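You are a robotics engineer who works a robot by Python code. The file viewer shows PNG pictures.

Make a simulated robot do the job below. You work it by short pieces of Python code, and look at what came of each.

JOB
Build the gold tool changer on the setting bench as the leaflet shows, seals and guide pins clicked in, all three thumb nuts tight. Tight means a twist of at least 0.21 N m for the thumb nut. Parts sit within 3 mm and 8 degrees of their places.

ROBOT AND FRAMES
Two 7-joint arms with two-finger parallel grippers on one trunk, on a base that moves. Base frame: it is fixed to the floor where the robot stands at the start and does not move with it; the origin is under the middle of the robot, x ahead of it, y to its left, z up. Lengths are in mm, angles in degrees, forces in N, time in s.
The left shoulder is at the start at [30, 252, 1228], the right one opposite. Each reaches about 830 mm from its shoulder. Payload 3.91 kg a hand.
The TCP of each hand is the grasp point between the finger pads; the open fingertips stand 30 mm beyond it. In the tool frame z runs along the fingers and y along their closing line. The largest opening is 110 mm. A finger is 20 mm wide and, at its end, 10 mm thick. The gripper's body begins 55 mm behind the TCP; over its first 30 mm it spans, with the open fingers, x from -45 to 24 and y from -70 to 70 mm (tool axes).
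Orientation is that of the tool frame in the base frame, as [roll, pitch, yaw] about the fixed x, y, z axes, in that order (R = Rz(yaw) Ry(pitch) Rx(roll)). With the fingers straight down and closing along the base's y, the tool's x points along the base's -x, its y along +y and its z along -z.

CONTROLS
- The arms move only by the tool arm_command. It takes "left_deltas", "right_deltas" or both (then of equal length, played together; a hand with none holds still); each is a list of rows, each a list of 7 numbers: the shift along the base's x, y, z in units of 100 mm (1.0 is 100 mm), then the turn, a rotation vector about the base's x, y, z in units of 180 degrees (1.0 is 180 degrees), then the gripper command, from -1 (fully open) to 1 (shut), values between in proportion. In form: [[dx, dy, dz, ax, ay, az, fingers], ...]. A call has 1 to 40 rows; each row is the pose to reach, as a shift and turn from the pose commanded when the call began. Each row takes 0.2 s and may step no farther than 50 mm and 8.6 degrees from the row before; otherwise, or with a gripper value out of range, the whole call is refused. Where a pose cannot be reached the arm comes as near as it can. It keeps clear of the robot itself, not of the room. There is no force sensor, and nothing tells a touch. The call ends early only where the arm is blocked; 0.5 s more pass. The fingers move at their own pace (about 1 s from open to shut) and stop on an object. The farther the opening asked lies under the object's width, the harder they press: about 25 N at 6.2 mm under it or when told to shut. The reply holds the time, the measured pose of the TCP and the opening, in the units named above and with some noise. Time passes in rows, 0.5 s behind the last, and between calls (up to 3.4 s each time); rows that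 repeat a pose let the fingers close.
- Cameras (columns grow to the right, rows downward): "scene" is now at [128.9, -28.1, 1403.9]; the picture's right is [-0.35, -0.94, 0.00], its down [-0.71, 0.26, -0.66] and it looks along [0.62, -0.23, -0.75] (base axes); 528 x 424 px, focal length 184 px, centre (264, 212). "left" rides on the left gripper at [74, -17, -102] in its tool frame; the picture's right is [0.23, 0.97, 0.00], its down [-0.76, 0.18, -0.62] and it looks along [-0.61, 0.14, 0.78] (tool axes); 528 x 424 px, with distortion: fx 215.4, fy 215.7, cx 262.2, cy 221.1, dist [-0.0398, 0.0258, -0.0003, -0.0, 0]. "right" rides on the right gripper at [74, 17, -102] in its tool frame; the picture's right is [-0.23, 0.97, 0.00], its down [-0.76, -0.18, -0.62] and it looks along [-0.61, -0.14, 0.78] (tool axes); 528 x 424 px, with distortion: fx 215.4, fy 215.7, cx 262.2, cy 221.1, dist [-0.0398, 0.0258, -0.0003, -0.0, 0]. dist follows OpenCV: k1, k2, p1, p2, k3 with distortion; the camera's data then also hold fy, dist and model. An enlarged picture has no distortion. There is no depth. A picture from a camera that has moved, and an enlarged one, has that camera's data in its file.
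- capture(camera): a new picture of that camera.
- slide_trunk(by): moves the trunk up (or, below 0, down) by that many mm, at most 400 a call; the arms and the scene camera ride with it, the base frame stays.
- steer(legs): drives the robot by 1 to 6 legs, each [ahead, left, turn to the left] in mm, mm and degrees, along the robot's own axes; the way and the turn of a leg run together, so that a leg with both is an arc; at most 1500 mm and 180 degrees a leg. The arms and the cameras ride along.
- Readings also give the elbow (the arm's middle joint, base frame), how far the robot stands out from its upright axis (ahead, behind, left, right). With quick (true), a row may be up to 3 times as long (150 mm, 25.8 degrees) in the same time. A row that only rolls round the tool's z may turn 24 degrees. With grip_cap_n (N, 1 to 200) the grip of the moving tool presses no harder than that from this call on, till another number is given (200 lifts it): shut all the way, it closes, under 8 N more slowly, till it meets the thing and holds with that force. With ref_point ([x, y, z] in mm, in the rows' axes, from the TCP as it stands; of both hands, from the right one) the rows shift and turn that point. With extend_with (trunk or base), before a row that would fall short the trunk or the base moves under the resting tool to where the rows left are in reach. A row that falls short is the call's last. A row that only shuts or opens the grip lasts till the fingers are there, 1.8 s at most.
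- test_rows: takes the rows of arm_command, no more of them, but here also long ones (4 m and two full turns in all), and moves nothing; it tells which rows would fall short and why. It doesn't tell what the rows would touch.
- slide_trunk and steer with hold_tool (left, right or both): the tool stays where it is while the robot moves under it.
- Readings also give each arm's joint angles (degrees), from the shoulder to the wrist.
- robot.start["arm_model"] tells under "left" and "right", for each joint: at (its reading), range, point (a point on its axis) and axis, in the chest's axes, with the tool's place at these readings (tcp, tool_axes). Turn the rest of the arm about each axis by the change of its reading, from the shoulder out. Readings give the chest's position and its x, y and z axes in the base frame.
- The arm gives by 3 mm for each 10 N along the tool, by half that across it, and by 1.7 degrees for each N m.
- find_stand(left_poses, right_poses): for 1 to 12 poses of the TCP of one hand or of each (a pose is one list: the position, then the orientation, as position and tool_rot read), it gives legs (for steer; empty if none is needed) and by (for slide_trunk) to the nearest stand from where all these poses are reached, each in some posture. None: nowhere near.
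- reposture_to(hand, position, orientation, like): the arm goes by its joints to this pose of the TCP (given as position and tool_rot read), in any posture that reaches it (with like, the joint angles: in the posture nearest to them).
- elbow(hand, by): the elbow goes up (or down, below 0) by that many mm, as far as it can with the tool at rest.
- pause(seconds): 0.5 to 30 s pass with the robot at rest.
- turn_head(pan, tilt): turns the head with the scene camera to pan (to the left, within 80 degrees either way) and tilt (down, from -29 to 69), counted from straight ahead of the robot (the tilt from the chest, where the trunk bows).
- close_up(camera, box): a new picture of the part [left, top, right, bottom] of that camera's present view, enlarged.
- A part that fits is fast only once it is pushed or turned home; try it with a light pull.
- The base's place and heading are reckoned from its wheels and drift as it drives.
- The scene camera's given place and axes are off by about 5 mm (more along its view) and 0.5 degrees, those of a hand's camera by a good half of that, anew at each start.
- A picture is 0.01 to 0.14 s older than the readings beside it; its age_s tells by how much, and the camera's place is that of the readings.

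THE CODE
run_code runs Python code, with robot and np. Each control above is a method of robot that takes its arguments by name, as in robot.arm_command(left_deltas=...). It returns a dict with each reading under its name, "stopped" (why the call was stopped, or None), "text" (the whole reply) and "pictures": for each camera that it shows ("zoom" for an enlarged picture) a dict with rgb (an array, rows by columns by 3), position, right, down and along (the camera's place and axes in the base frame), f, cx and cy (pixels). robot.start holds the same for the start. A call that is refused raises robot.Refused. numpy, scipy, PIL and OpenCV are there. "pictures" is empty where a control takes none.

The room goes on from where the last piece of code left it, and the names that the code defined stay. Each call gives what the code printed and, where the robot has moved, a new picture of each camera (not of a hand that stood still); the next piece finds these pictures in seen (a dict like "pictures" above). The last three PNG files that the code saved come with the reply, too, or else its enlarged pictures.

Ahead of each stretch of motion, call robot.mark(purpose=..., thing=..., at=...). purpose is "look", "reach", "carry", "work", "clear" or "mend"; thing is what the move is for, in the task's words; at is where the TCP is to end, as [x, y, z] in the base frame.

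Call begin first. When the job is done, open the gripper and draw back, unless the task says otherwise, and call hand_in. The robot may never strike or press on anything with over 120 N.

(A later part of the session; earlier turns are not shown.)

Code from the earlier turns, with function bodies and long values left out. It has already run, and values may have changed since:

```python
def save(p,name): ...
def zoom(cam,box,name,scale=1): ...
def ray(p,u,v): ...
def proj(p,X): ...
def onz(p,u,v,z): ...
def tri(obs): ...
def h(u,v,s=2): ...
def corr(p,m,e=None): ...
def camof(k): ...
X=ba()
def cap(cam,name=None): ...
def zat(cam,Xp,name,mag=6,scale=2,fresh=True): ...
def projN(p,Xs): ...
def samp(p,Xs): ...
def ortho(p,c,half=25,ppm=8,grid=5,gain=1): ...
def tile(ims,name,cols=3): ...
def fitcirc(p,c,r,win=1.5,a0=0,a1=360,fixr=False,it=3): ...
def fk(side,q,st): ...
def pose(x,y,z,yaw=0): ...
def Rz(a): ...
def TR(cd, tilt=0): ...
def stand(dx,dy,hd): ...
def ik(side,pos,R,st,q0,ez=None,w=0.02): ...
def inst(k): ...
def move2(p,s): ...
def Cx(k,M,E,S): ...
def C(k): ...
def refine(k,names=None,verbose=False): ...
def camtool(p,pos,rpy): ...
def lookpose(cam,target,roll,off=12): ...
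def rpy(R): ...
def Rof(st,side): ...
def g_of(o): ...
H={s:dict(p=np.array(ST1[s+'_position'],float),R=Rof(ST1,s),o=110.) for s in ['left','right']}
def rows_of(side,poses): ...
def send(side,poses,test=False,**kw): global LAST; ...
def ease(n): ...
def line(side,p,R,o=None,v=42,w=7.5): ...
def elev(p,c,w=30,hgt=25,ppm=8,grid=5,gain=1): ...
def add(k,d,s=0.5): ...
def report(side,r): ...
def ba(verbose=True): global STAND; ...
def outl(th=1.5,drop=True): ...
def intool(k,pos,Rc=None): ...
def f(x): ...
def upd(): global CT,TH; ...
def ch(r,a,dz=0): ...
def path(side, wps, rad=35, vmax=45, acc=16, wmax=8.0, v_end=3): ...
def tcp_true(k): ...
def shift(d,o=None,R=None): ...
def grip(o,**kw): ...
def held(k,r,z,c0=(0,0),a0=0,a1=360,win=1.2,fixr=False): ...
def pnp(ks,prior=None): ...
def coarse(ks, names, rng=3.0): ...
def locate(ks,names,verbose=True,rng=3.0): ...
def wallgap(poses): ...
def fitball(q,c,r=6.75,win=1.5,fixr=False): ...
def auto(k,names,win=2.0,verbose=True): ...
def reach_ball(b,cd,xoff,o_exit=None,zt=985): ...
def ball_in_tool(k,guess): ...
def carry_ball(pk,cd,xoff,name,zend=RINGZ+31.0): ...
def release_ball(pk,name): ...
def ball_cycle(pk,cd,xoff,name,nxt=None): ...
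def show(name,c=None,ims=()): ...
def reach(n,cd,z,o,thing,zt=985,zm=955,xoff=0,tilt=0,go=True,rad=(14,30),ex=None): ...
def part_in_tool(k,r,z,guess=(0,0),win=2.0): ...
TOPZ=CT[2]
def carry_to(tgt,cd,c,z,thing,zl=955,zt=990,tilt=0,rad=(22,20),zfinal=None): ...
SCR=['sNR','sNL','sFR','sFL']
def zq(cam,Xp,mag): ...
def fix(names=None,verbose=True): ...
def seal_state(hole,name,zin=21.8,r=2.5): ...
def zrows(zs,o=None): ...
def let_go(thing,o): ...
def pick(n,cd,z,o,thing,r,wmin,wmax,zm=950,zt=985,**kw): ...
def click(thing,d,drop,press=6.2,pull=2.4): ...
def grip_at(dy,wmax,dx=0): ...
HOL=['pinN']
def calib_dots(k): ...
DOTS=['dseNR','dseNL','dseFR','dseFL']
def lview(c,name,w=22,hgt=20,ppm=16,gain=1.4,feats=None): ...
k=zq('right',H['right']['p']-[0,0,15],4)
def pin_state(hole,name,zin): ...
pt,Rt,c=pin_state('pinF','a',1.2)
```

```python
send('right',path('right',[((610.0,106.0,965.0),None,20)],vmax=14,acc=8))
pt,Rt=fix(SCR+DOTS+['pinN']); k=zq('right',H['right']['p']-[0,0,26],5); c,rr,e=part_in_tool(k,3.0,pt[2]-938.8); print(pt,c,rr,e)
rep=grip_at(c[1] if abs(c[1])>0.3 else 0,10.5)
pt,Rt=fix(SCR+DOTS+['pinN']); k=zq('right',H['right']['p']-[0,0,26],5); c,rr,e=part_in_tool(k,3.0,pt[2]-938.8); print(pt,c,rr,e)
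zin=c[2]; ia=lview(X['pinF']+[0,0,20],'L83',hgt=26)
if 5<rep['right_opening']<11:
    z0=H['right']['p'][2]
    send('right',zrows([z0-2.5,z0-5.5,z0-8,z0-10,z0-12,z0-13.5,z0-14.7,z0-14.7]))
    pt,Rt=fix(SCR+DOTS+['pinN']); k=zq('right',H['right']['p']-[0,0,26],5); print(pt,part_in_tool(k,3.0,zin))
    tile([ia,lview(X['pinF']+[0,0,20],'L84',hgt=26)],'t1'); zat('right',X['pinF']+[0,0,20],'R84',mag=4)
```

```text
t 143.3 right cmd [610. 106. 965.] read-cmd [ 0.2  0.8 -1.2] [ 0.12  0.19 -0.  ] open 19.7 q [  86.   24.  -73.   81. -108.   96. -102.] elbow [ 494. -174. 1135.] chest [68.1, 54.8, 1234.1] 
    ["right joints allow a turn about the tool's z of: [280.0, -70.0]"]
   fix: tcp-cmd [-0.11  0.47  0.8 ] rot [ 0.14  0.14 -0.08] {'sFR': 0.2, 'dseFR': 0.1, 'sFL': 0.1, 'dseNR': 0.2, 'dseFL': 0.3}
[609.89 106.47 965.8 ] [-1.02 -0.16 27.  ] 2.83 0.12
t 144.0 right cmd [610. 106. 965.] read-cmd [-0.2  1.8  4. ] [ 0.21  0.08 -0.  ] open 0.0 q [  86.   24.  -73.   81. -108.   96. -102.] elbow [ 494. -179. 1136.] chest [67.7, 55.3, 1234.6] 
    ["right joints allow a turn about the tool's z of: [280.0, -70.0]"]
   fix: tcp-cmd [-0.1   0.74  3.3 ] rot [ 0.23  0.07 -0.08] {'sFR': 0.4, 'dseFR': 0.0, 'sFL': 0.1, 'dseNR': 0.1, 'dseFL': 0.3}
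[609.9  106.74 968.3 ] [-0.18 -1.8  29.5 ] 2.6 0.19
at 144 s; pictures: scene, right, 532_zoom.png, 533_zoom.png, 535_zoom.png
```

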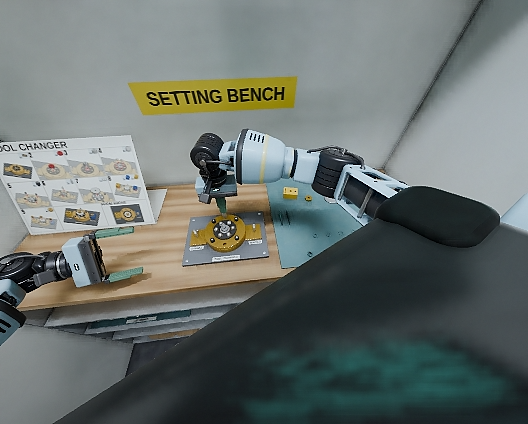

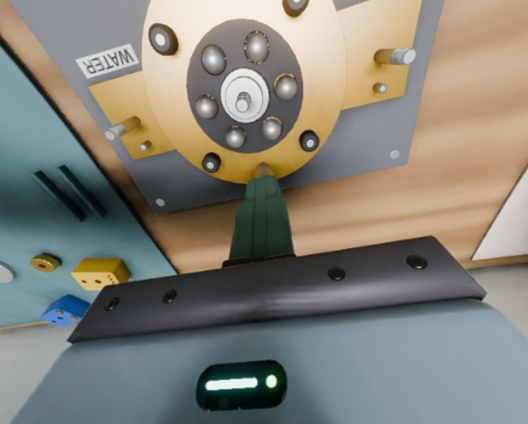

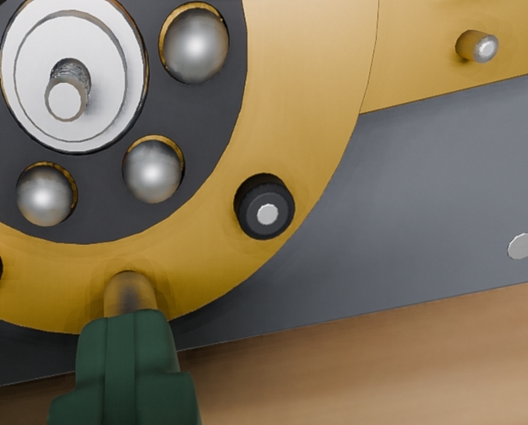

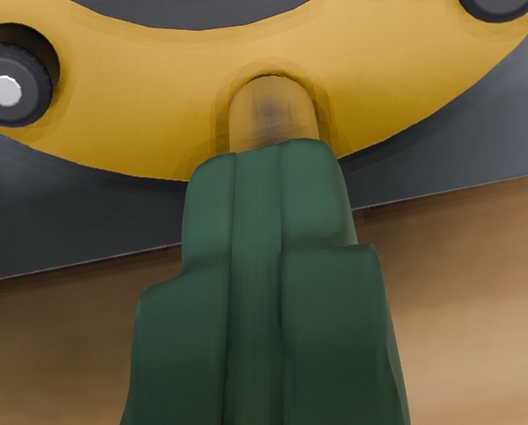

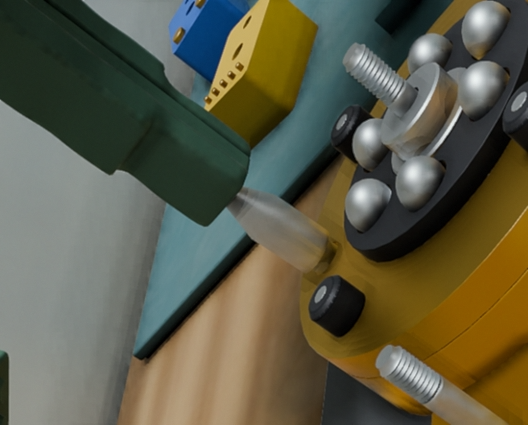

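```python
ia=lview(X['pinF']+[0,0,20],'L83',hgt=26)
send('right',zrows([963,960.5,958.5,956.5,955,953.5,953.5]))
pt,Rt=fix(SCR+DOTS+['pinN']); print(pt)
tile([ia,lview(X['pinF']+[0,0,20],'L84',hgt=26)],'t1')
```

```text
t 145.5 right cmd [610.  106.  953.5] read-cmd [ 0.1  2.5 10.2] [ 0.48 -0.24  0.1 ] open 0.0 q [  86.   24.  -73.   80. -109.   95. -102.] elbow [ 491. -176. 1135.] chest [66.9, 54.3, 1233.9] 
    ["right joints allow a turn about the tool's z of: [290.0, -70.0]"]
   fix: tcp-cmd [-0.53  1.27 11.04] rot [ 0.55 -0.12 -0.03] {'sFR': 0.2, 'dseFR': 0.1, 'sFL': 0.0, 'dseNR': 0.1, 'dseFL': 0.3}
[609.47 107.27 964.54]
at 146 s; pictures: scene, right, t1.png
```

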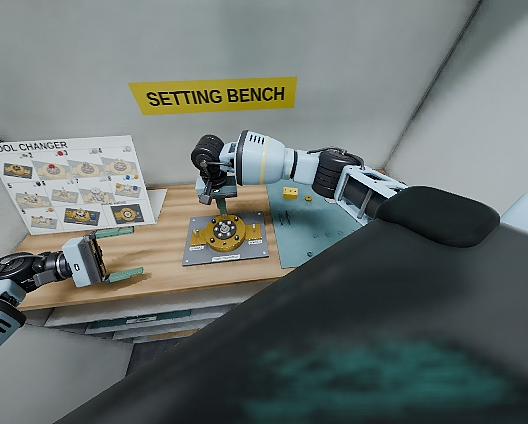

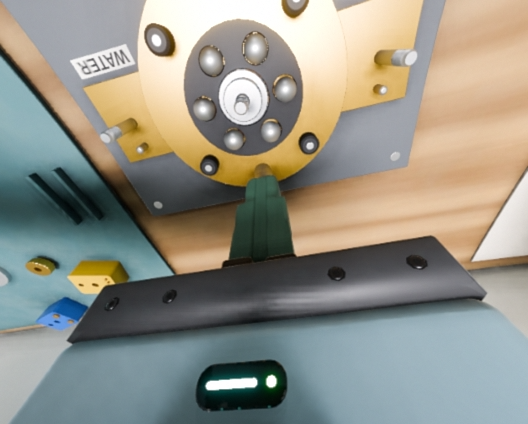

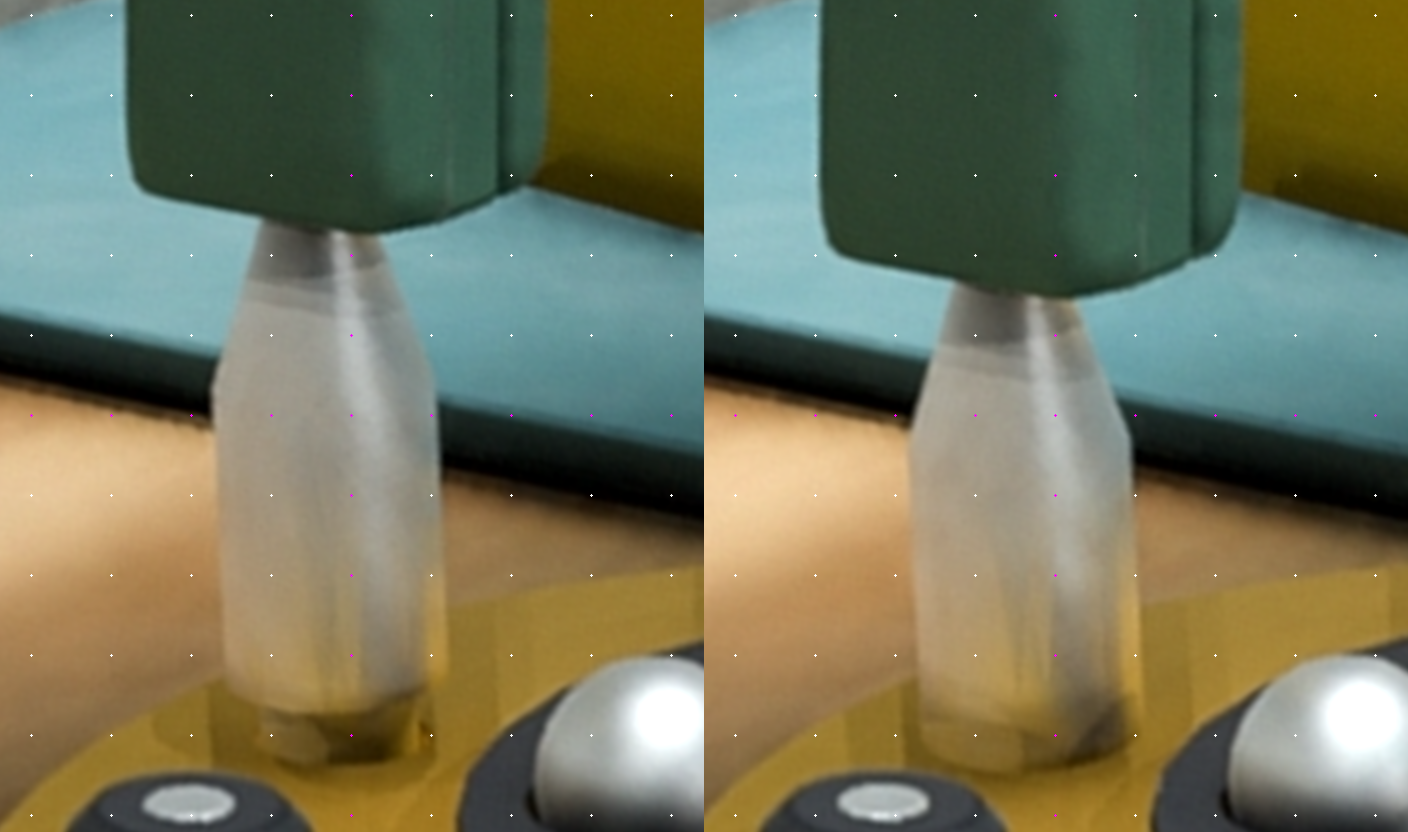

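```python
R=H['right']['R']
send('right',[(np.array([609.7,105.5,952]),R,0),(np.array([609.4,105.1,950.5]),R,0),(np.array([609.4,105.1,950.5]),R,0)])
pt,Rt=fix(SCR+DOTS+['pinN']); print(pt)
tile([lview(X['pinF']+[0,0,16],'L85',hgt=26)],'t1')
```

```text
t 146.2 right cmd [609.4 105.1 950.5] read-cmd [ 0.2  3.2 13.1] [ 0.57 -0.35  0.1 ] open 0.0 q [  86.   24.  -73.   81. -109.   95. -102.] elbow [ 491. -176. 1135.] chest [65.3, 54.8, 1234.1] 
    ["right joints allow a turn about the tool's z of: [290.0, -70.0]"]
   fix: tcp-cmd [-0.49  2.09 13.94] rot [ 0.66 -0.32 -0.06] {'sFR': 0.2, 'dseFR': 0.1, 'sFL': 0.1, 'dseNR': 0.1, 'dseFL': 0.3}
[608.91 107.19 964.44]
at 146 s; pictures: scene, t1.png
```

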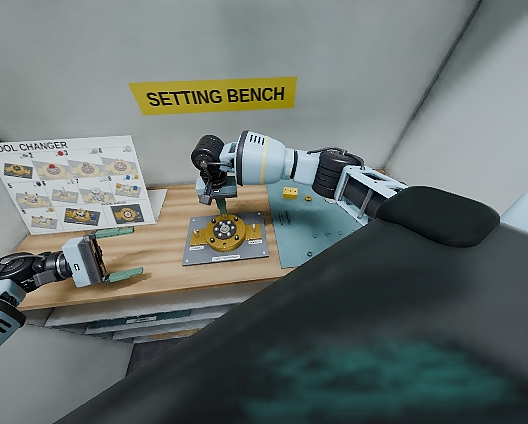

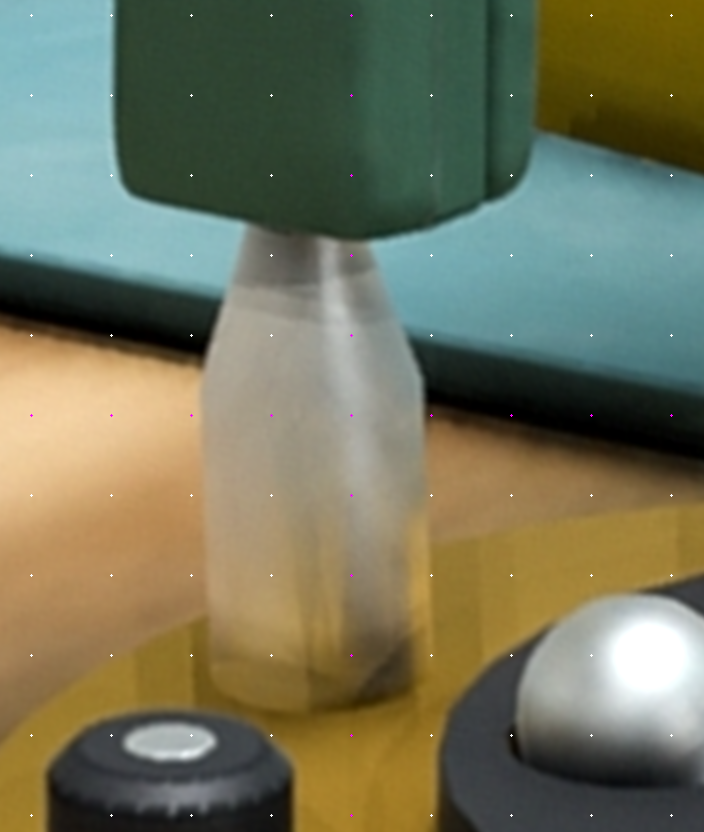

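```python
def regrip_pull(hole,zg=944.0,pull=2.7):
    R=H['right']['R']; p=H['right']['p']; x,y=X[hole][:2]
    robot.mark(purpose='work',thing='guide pin',at=[x,y,zg])
    rows=[(np.array([p[0],p[1],p[2]+5]),R,0),(np.array([(p[0]+x)/2,(p[1]+y)/2,961.5]),R,0),(np.array([x,y,966.5]),R,0),(np.array([x,y,966.5]),R,24)]
    rows+=[(np.array([x,y,z]),R,24) for z in [964,957,949.5,zg+1.2,zg]]
    send('right',rows)
    pt,Rt=fix(SCR+DOTS); k=zq('right',H['right']['p']-[0,0,15],4); c,rr,e=part_in_tool(k,3.0,pt[2]-TOPZ-30); print('   pin top',pt+Rt@c-X[hole],c,rr,e)
    grip_at(c[1] if abs(c[1])>0.3 else 0,14.5)
    p1,Rt=fix(SCR+DOTS); k=zq('right',H['right']['p']-[0,0,15],4); c1,rr,e=part_in_tool(k,3.0,c[2])
    z=H['right']['p'][2]; send('right',zrows([z+pull*.55,z+pull,z+pull]))
    p2,Rt=fix(SCR+DOTS); k=zq('right',H['right']['p']-[0,0,15],4); c2,rr,e=part_in_tool(k,3.0,c[2]); print('   hand rose',p2-p1,'pin in tool moved',c2-c1)
regrip_pull('pinF')
tile([lview(X['pinF']+[0,0,16],'L86',hgt=26)],'t1')
```

```text
t 148.6 right cmd [609.34 106.21 944.  ] read-cmd [0.16 0.99 0.4 ] [ 0.4  -0.03  0.1 ] open 24.0 q [  84.   24.  -74.   80. -110.   93. -103.] elbow [ 489. -178. 1124.] chest [68.9, 55.0, 1233.6] 
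    ["right joints allow a turn about the tool's z of: [290.0, -70.0]"]
   fix: tcp-cmd [0.19 0.44 0.7 ] rot [ 0.32  0.07 -0.04] {'sFR': 0.2, 'dseFR': 0.0, 'sFL': 0.1, 'dseNR': 0.2, 'dseFL': 0.3}
   pin top [ 0.71  0.77 29.99] [-0.5   0.31 10.31] 2.99 0.04
t 149.1 right cmd [609.36 106.52 944.  ] read-cmd [0.04 1.38 1.2 ] [ 0.3  -0.03  0.1 ] open 12.6 q [  84.   24.  -74.   80. -110.   93. -103.] elbow [ 489. -178. 1124.] chest [68.8, 54.9, 1233.6] 
    ["right joints allow a turn about the tool's z of: [290.0, -70.0]"]
   fix: tcp-cmd [0.15 0.05 0.07] rot [ 0.3   0.01 -0.07] {'sFR': 0.2, 'dseFR': 0.2, 'sFL': 0.0, 'dseNR': 0.2, 'dseFL': 0.3}
t 149.8 right cmd [609.36 106.52 946.7 ] read-cmd [ 0.14  1.28 -1.4 ] [0.31 0.07 0.1 ] open 12.6 q [  84.   24.  -74.   80. -110.   93. -103.] elbow [ 489. -178. 1124.] chest [69.4, 55.1, 1233.4] 
    ["right joints allow a turn about the tool's z of: [290.0, -70.0]"]
   fix: tcp-cmd [ 0.18 -0.06 -2.58] rot [0.23 0.07 0.  ] {'sFR': 0.2, 'dseFR': 0.2, 'sFL': 0.1, 'dseNR': 0.2, 'dseFL': 0.3}
   hand rose [ 0.03 -0.11  0.05] pin in tool moved [ 0.05 -0.13  0.  ]
at 150 s; pictures: scene, right, t1.png
```

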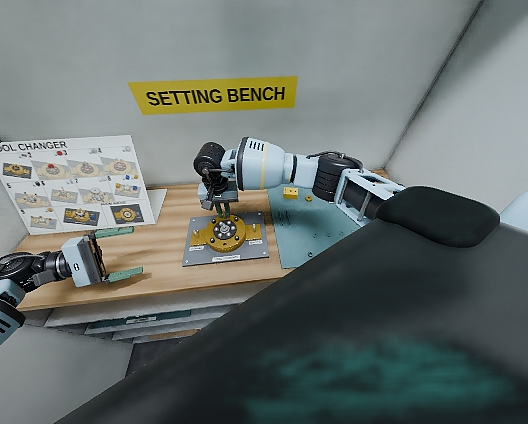

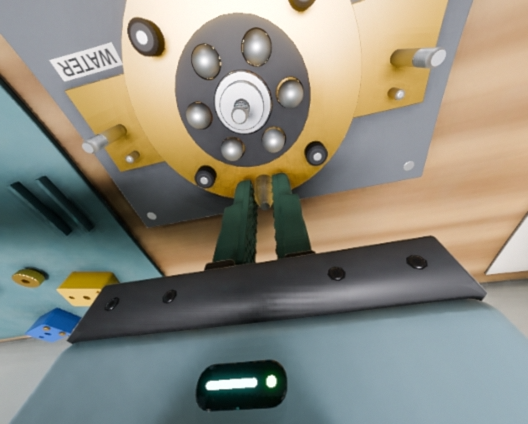

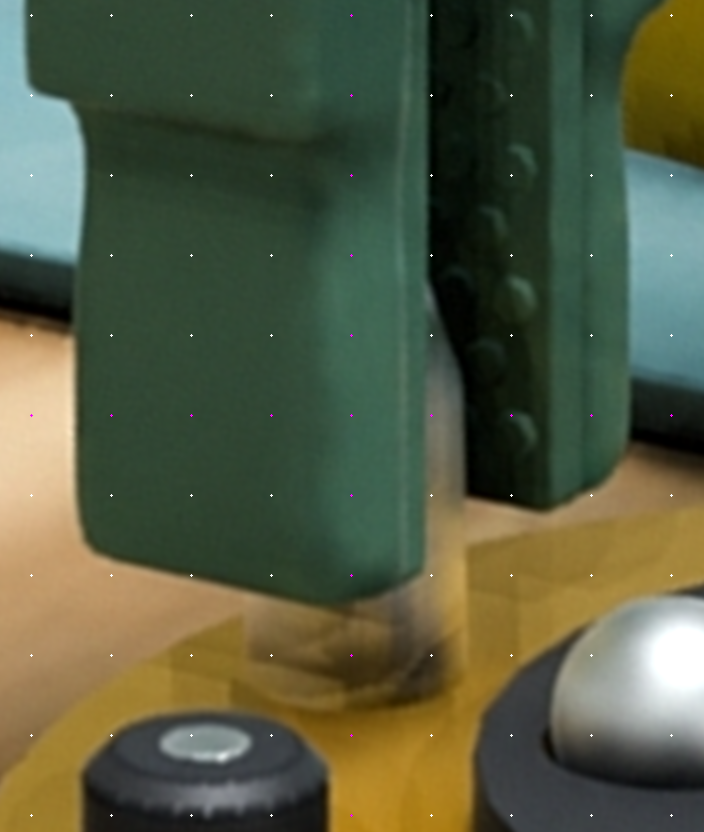

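```python
let_go('guide pin',22)
reach('p2',155,912.5,28,'guide pin',zt=990,zm=965)
zat('right',X['p2']-[0,0,15],'R87',mag=3.5); c,rr,e=part_in_tool('R87',3.0,4.1); print(c,rr,e); assert e<0.1 and abs(c[1])<2.5
rep=grip_at(c[1] if abs(c[1])>0.3 else 0,14.5)
zat('right',X['p2']-[0,0,15],'R88',mag=3.5); c,rr,e=part_in_tool('R88',3.0,4.1); print(c,rr,e)
assert 11<rep['right_opening']<15
carry_to(X['pinN'],175,c,950.5,'guide pin',zl=965,zt=995,zfinal=943.4)
HOL=[]
pt,Rt,c=pin_state('pinN','a',4.1); print('top-hole',pt+Rt@c-X['pinN'],'peg-hole',pt+Rt@(c+[0,0,39])-X['pinN'])
tile([lview(X['pinN']+[0,0,14],'L89',hgt=26)],'t1'); zat('right',X['pinN']+[0,0,15],'R89',mag=4)
```

```text
t 150.6 right cmd [609.36 106.52 946.7 ] read-cmd [-0.86  0.38  0.2 ] [ 0.3  -0.03  0.1 ] open 21.7 q [  84.   24.  -74.   80. -109.   94. -103.] elbow [ 489. -178. 1129.] chest [69.1, 55.0, 1233.6] 
    ["right joints allow a turn about the tool's z of: [290.0, -70.0]"]
19 rows, wall gap 205.1 every row is in reach
t 154.7 right cmd [ 406.89 -382.27  912.5 ] read-cmd [-0.79  1.17  0.2 ] [ 0.23 -0.22  0.  ] open 27.4 q [  63.  114.  -88.  128. -100.   50. -118.] elbow [ 203. -498. 1300.] chest [69.2, 56.0, 1232.6] 
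    ["right joints allow a turn about the tool's z of: [290.0, -50.0]"]
[-0.94  0.38  4.1 ] 3.01 0.02
t 155.3 right cmd [ 407.04 -381.93  912.5 ] read-cmd [-0.84  1.03  0.1 ] [-0.27 -0.1  -0.  ] open 12.6 q [  62.  114.  -88.  128. -101.   50. -117.] elbow [ 204. -501. 1303.] chest [69.3, 56.0, 1232.6] 
    ["right joints allow a turn about the tool's z of: [290.0, -50.0]"]
[-1.02 -0.08  4.1 ] 3.0 0.02
18 rows, wall gap 314.1 every row is in reach
t 159.5 right cmd [500.87 116.57 950.5 ] read-cmd [0.23 0.33 0.4 ] [ 0.21  0.08 -0.1 ] open 12.6 q [  83.   26.  -78.  102. -108.   96.  -82.] elbow [ 487. -192. 1119.] chest [67.9, 54.2, 1234.3] 
    ["right joints allow a turn about the tool's z of: [260.0, -90.0]"]
   fix: tcp-cmd [-0.44 -0.74  0.13] rot [ 0.3   0.28 -0.22] {'sNR': 0.3, 'sNL': 0.3, 'dseNR': 1.0, 'dseNL': 0.6}
   tcp [500.43 115.83 950.63] in tool [-1.   -0.04  4.1 ] 3.01 0.03
top-hole [-0.48 -0.68 42.14] peg-hole [-0.68 -0.48  3.14]
at 160 s; pictures: scene, right, R88.png, t1.png, R89.png
```

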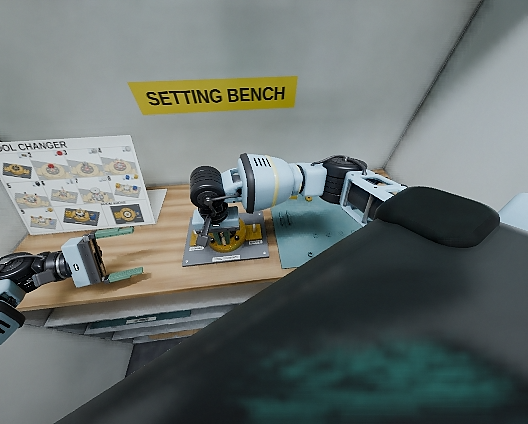

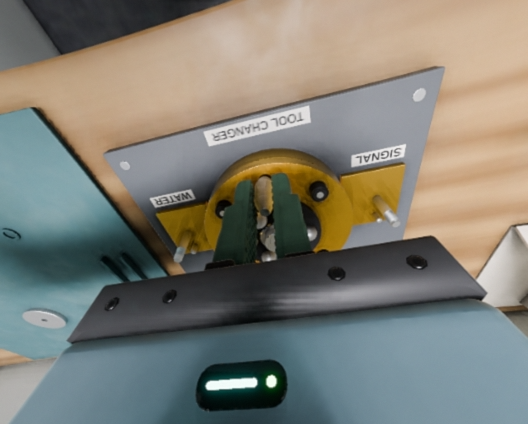

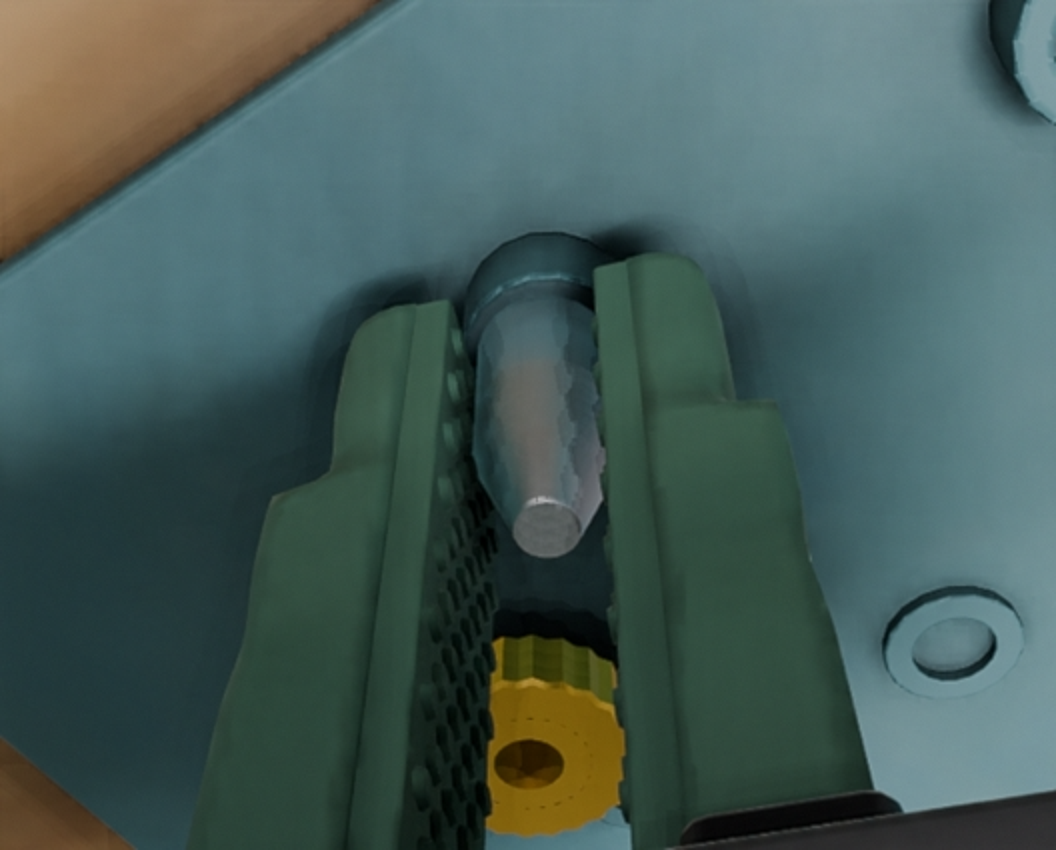

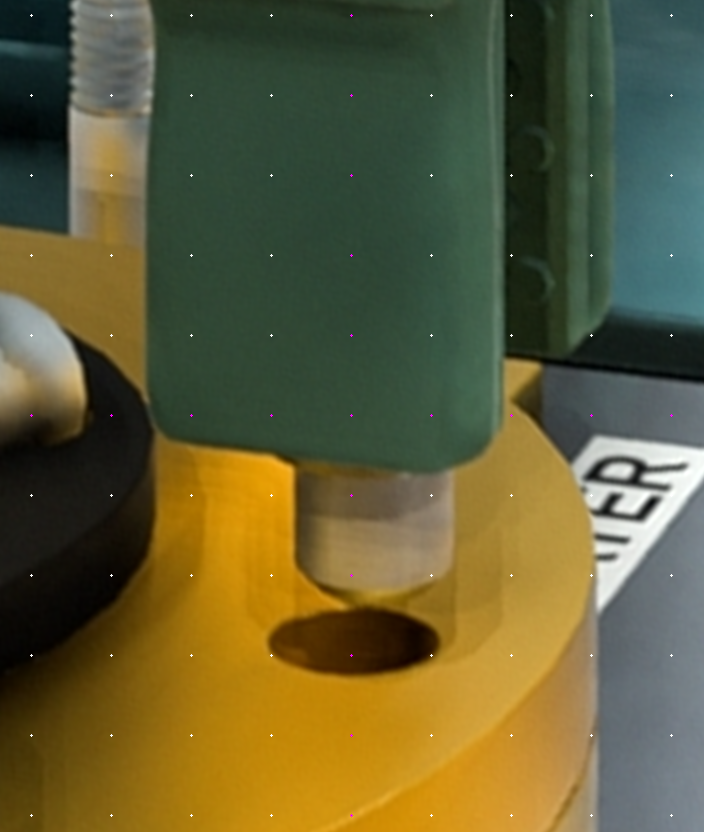

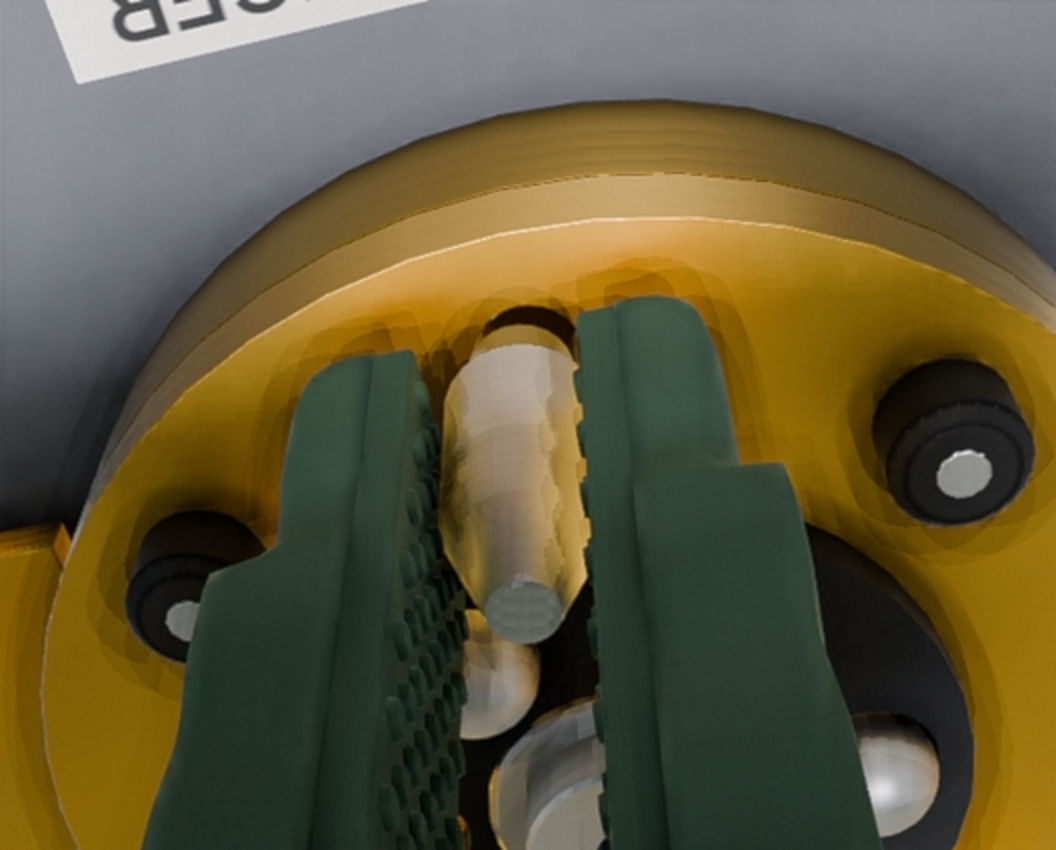

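```python
robot.mark(purpose='work',thing='guide pin',at=[502.0,117.1,943.0])
send('right',path('right',[shift([1.1,0.5,-1.8]),shift([1.1,0.5,-13.9])],rad=1.0,vmax=3.5,acc=3,v_end=1))
pt,Rt,c=pin_state('pinN','a',4.1); print('top-hole',pt+Rt@c-X['pinN'])
tile([lview(X['pinN']+[0,0,14],'L90',hgt=26)],'t1')
```

```text
t 160.8 right cmd [501.97 117.07 936.6 ] read-cmd [-0.57 -0.67  4.8 ] [ 0.01  0.1  -0.  ] open 12.6 q [  82.   26.  -79.  101. -109.   95.  -83.] elbow [ 482. -191. 1115.] chest [66.8, 54.4, 1234.8] 
    ["right joints allow a turn about the tool's z of: [260.0, -90.0]"]
   fix: tcp-cmd [-0.5  -0.4   5.79] rot [ 0.08  0.2  -0.23] {'sNR': 0.3, 'sNL': 0.4, 'dseNR': 0.4, 'dseNL': 0.6}
   tcp [501.47 116.67 942.39] in tool [-1.02 -0.03  4.1 ] 3.03 0.02
top-hole [ 0.59  0.15 33.91]
at 161 s; pictures: scene, right, t1.png
```

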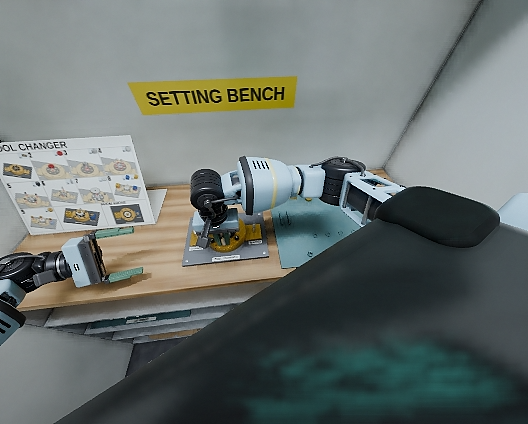

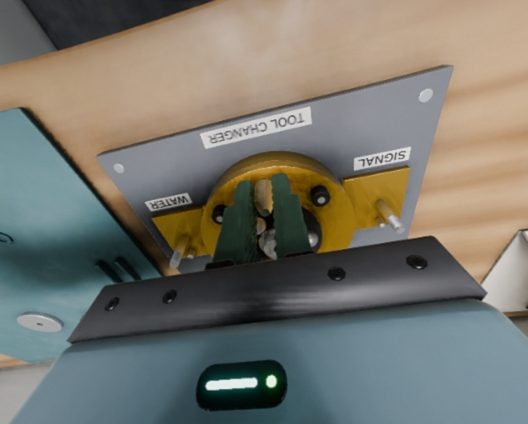

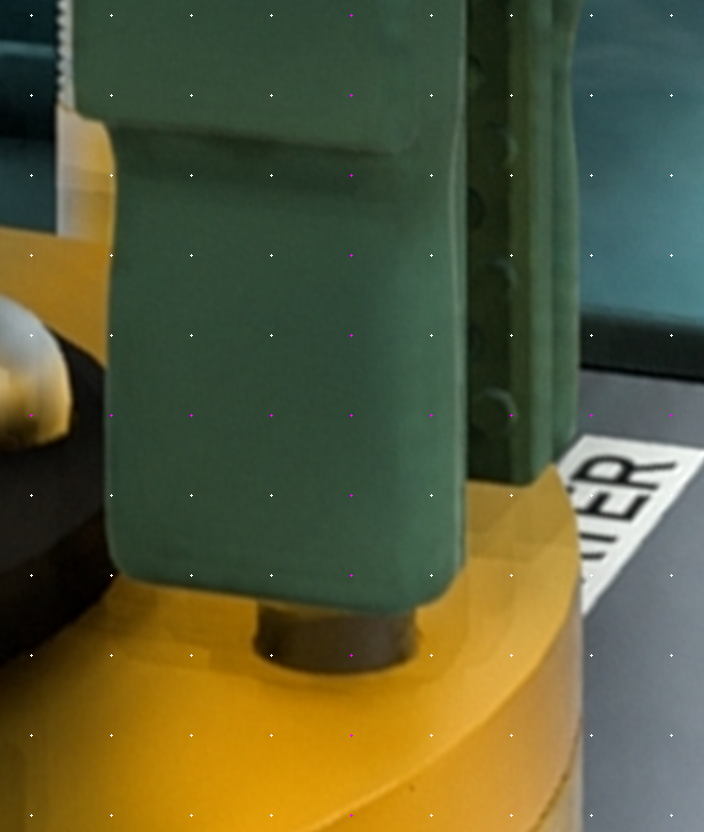

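```python
R=H['right']['R']; x,y=502.0,116.9
robot.mark(purpose='work',thing='guide pin',at=[x,y,964.4])
rows=zrows([939.5,942.0,942.0])+zrows([942.0],o=20)+[(np.array([x,y,z]),R,20) for z in [947,957,966,970.5]]+[(np.array([x,y,971.0]),R,20),(np.array([x,y,971.0]),R,0)]
rep=send('right',rows)
pt,Rt=fix(SCR+DOTS); ia=lview(X['pinN']+[0,0,20],'L91',hgt=26)
if rep['right_opening']<1 and np.hypot(*(pt-X['pinN'])[:2])<1.5:
    send('right',[(np.array([x,y-0.6*min(1,max(0,(968-z)/16)),z]),R,0) for z in [969,966.5,963.5,960.5,957.5,955,953,951.6,951.6]])
    pt,Rt=fix(SCR+DOTS); print(pt)
tile([ia,lview(X['pinN']+[0,0,20],'L92',hgt=26)],'t1')
```

```text
t 163.3 right cmd [502.  116.9 971. ] read-cmd [-0.5  1.5  0.5] [-0.2   0.02 -0.1 ] open 0.2 q [  85.   26.  -77.  103. -106.   98.  -82.] elbow [ 493. -189. 1128.] chest [68.8, 54.0, 1232.9] 
    ["right joints allow a turn about the tool's z of: [260.0, -90.0]"]
   fix: tcp-cmd [-0.6   0.28  0.24] rot [-0.12  0.09 -0.22] {'sNR': 0.4, 'sNL': 0.2, 'sFR': 0.2, 'dseNR': 0.3, 'sFL': 0.2, 'dseNL': 0.2, 'dseFL': 0.1}
t 165.2 right cmd [502.  116.3 951.6] read-cmd [-1.8  1.8 12. ] [ 0.06 -0.41  0.  ] open 0.2 q [  84.   26.  -78.  102. -108.   97.  -82.] elbow [ 489. -190. 1128.] chest [66.4, 53.6, 1234.9] 
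    ["right joints allow a turn about the tool's z of: [260.0, -90.0]"]
   fix: tcp-cmd [-0.73  0.73 12.7 ] rot [ 0.13 -0.22 -0.23] {'sNR': 0.5, 'sNL': 0.3, 'sFR': 0.3, 'dseNR': 0.3, 'sFL': 0.2, 'dseNL': 0.2, 'dseFL': 0.2}
[501.27 117.03 964.3 ]
at 165 s; pictures: scene, right, t1.png
```

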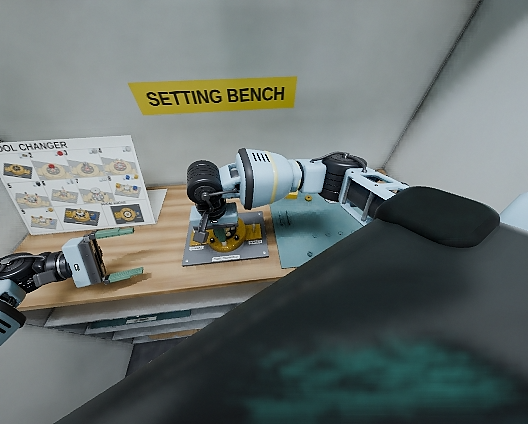

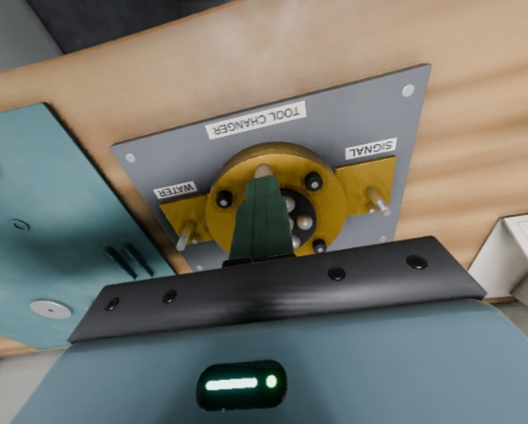

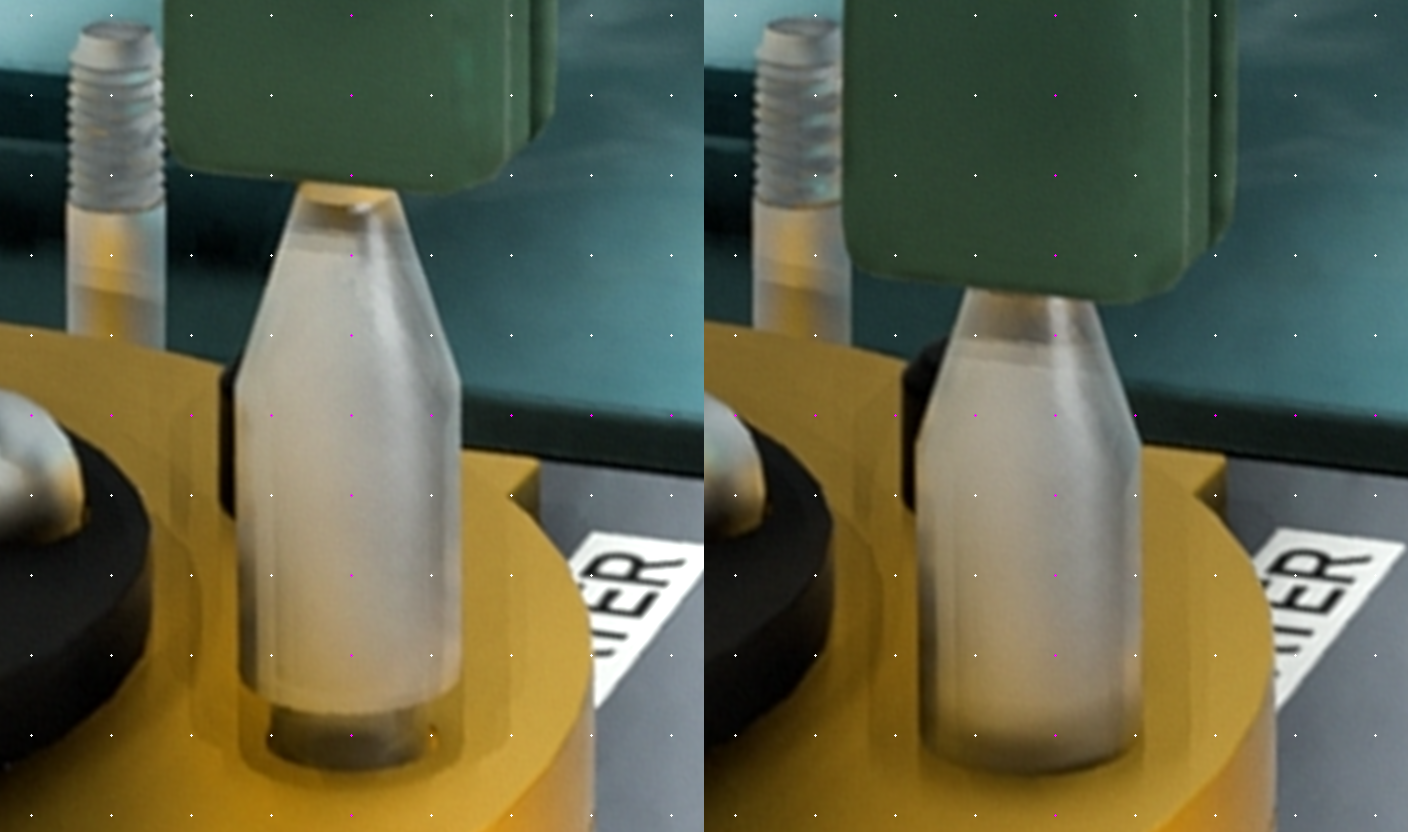

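```python
regrip_pull('pinN')
ia=lview(X['pinN']+[0,0,16],'L93',hgt=26)
tile([ia],'t1')
tile([elev(C('L44'),X['cover'],w=40,hgt=16,ppm=12),elev(C('R57c'),X['cover'],w=40,hgt=50,ppm=8)],'t2',cols=1); print(X['cover'])
```

```text
t 167.4 right cmd [501.88 116.4  944.  ] read-cmd [-0.88  1.7   1.1 ] [-0.2   0.02 -0.1 ] open 24.2 q [  83.   26.  -79.  102. -109.   95.  -82.] elbow [ 488. -188. 1117.] chest [68.4, 54.4, 1232.9] 
    ["right joints allow a turn about the tool's z of: [260.0, -90.0]"]
   fix: tcp-cmd [0.03 0.78 0.67] rot [-0.15  0.11 -0.25] {'sNR': 0.1, 'sNL': 0.3, 'dseNL': 0.5}
   pin top [ 0.18  0.1  30.02] [-0.22 -0.63 10.27] 3.02 0.02
t 168.0 right cmd [501.83 115.77 944.  ] read-cmd [-0.23  1.53  0.8 ] [-0.2   0.02 -0.1 ] open 12.6 q [  83.   26.  -79.  102. -109.   95.  -82.] elbow [ 488. -188. 1117.] chest [68.7, 54.6, 1232.8] 
    ["right joints allow a turn about the tool's z of: [260.0, -90.0]"]
   fix: tcp-cmd [ 0.12  0.97 -0.32] rot [-0.14  0.11 -0.24] {'sNR': 0.3, 'sNL': 0.3, 'dseNR': 0.4, 'dseNL': 0.5}
t 168.7 right cmd [501.83 115.77 946.7 ] read-cmd [-0.13  1.53 -1.9 ] [-0.19  0.12 -0.1 ] open 12.6 q [  83.   26.  -79.  102. -109.   95.  -82.] elbow [ 488. -188. 1117.] chest [69.2, 55.8, 1232.5] 
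    ["right joints allow a turn about the tool's z of: [260.0, -90.0]"]
   fix: tcp-cmd [ 0.16  0.93 -2.98] rot [-0.13  0.19 -0.23] {'sNR': 0.4, 'sNL': 0.4, 'dseNR': 0.4, 'dseNL': 0.4}
   hand rose [ 0.03 -0.04  0.04] pin in tool moved [ 0.   -0.01  0.  ]
[ 648.07 -320.73  874.64]
at 169 s; pictures: scene, right, t1.png, t2.png
```

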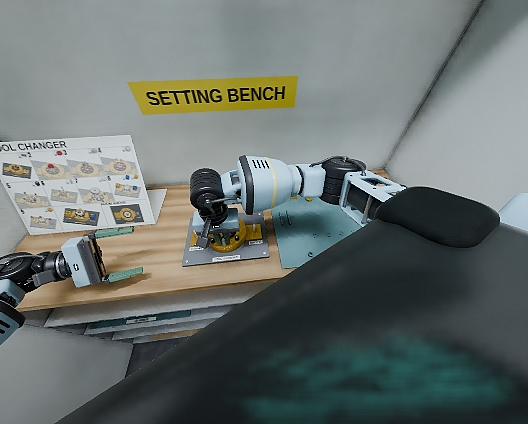

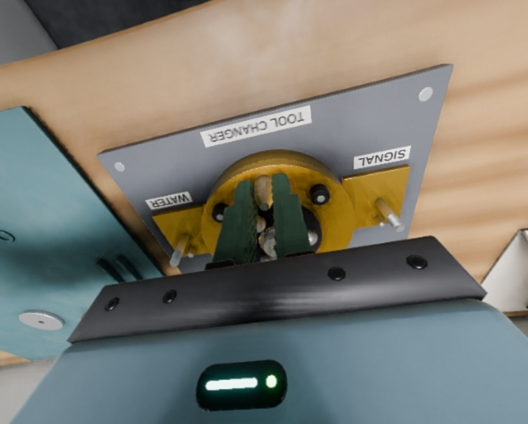

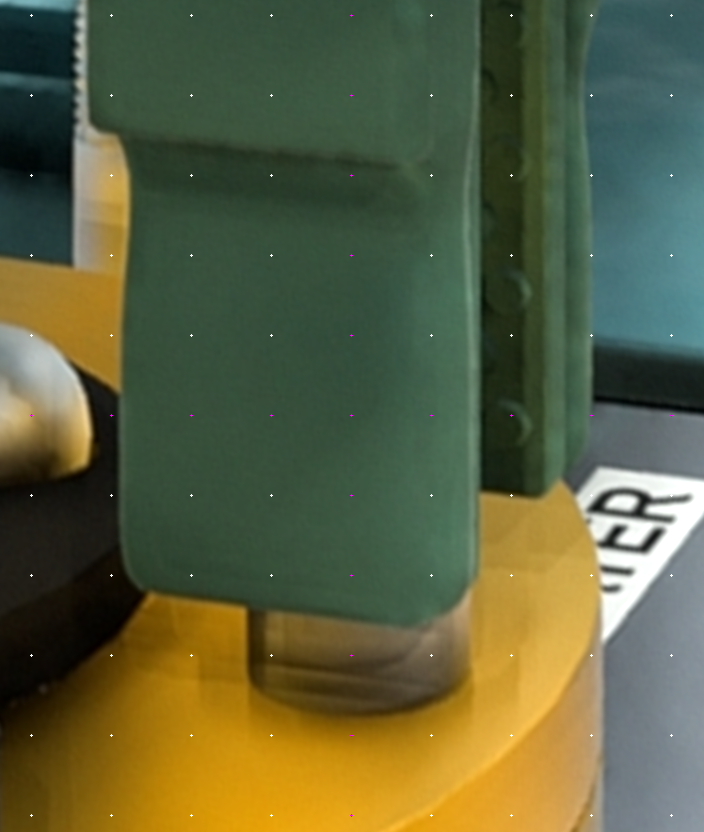

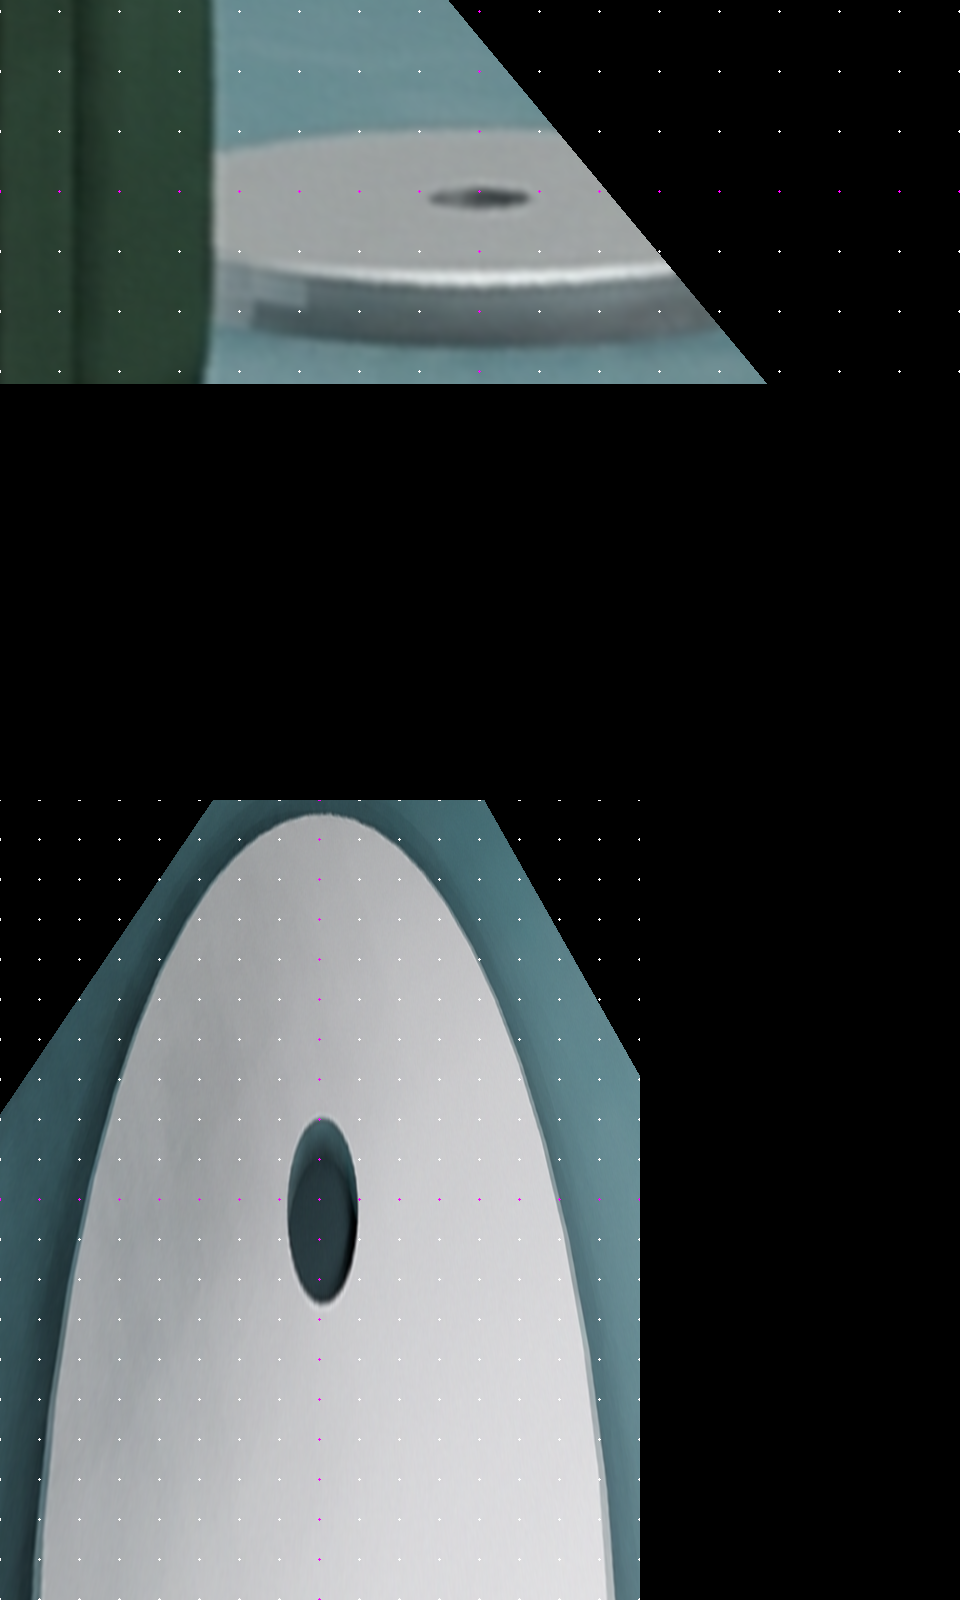

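```python
let_go('guide pin',22)
reach('cover',165,900.0,72,'cover disc',zt=990,zm=950)
zat('right',X['cover'],'R94',mag=3); print(part_in_tool('R94',4.35,25.4),part_in_tool('R94',29,25.4,win=1.5))
zat('left',X['cover'],'L94',mag=6); tile([elev(C('L94'),X['cover'],w=55,hgt=20,ppm=9)],'t1')
```

```text
t 169.4 right cmd [501.83 115.77 946.7 ] read-cmd [ 1.07  1.53 -0.4 ] [-0.09  0.11 -0.1 ] open 21.6 q [  83.   26.  -79.  102. -109.   95.  -82.] elbow [ 484. -189. 1122.] chest [68.2, 55.2, 1232.9] 
    ["right joints allow a turn about the tool's z of: [260.0, -90.0]"]
17 rows, wall gap 122.4 every row is in reach
t 173.1 right cmd [ 648.07 -320.73  900.  ] read-cmd [ 0.33 -0.27 -1.3 ] [0.12 0.07 0.1 ] open 72.5 q [  70.   74.  -70.   84.  -97.   76. -137.] elbow [ 375. -434. 1170.] chest [68.1, 55.2, 1232.9] 
    ["right joints allow a turn about the tool's z of: [310.0, -30.0]"]
(array([ 0.04,  0.91, 25.4 ]), 4.35, 0.01) (array([ 0.49,  1.01, 25.4 ]), 29.4, 0.02)
at 173 s; pictures: scene, right, R94.png, L94.png, t1.png
```

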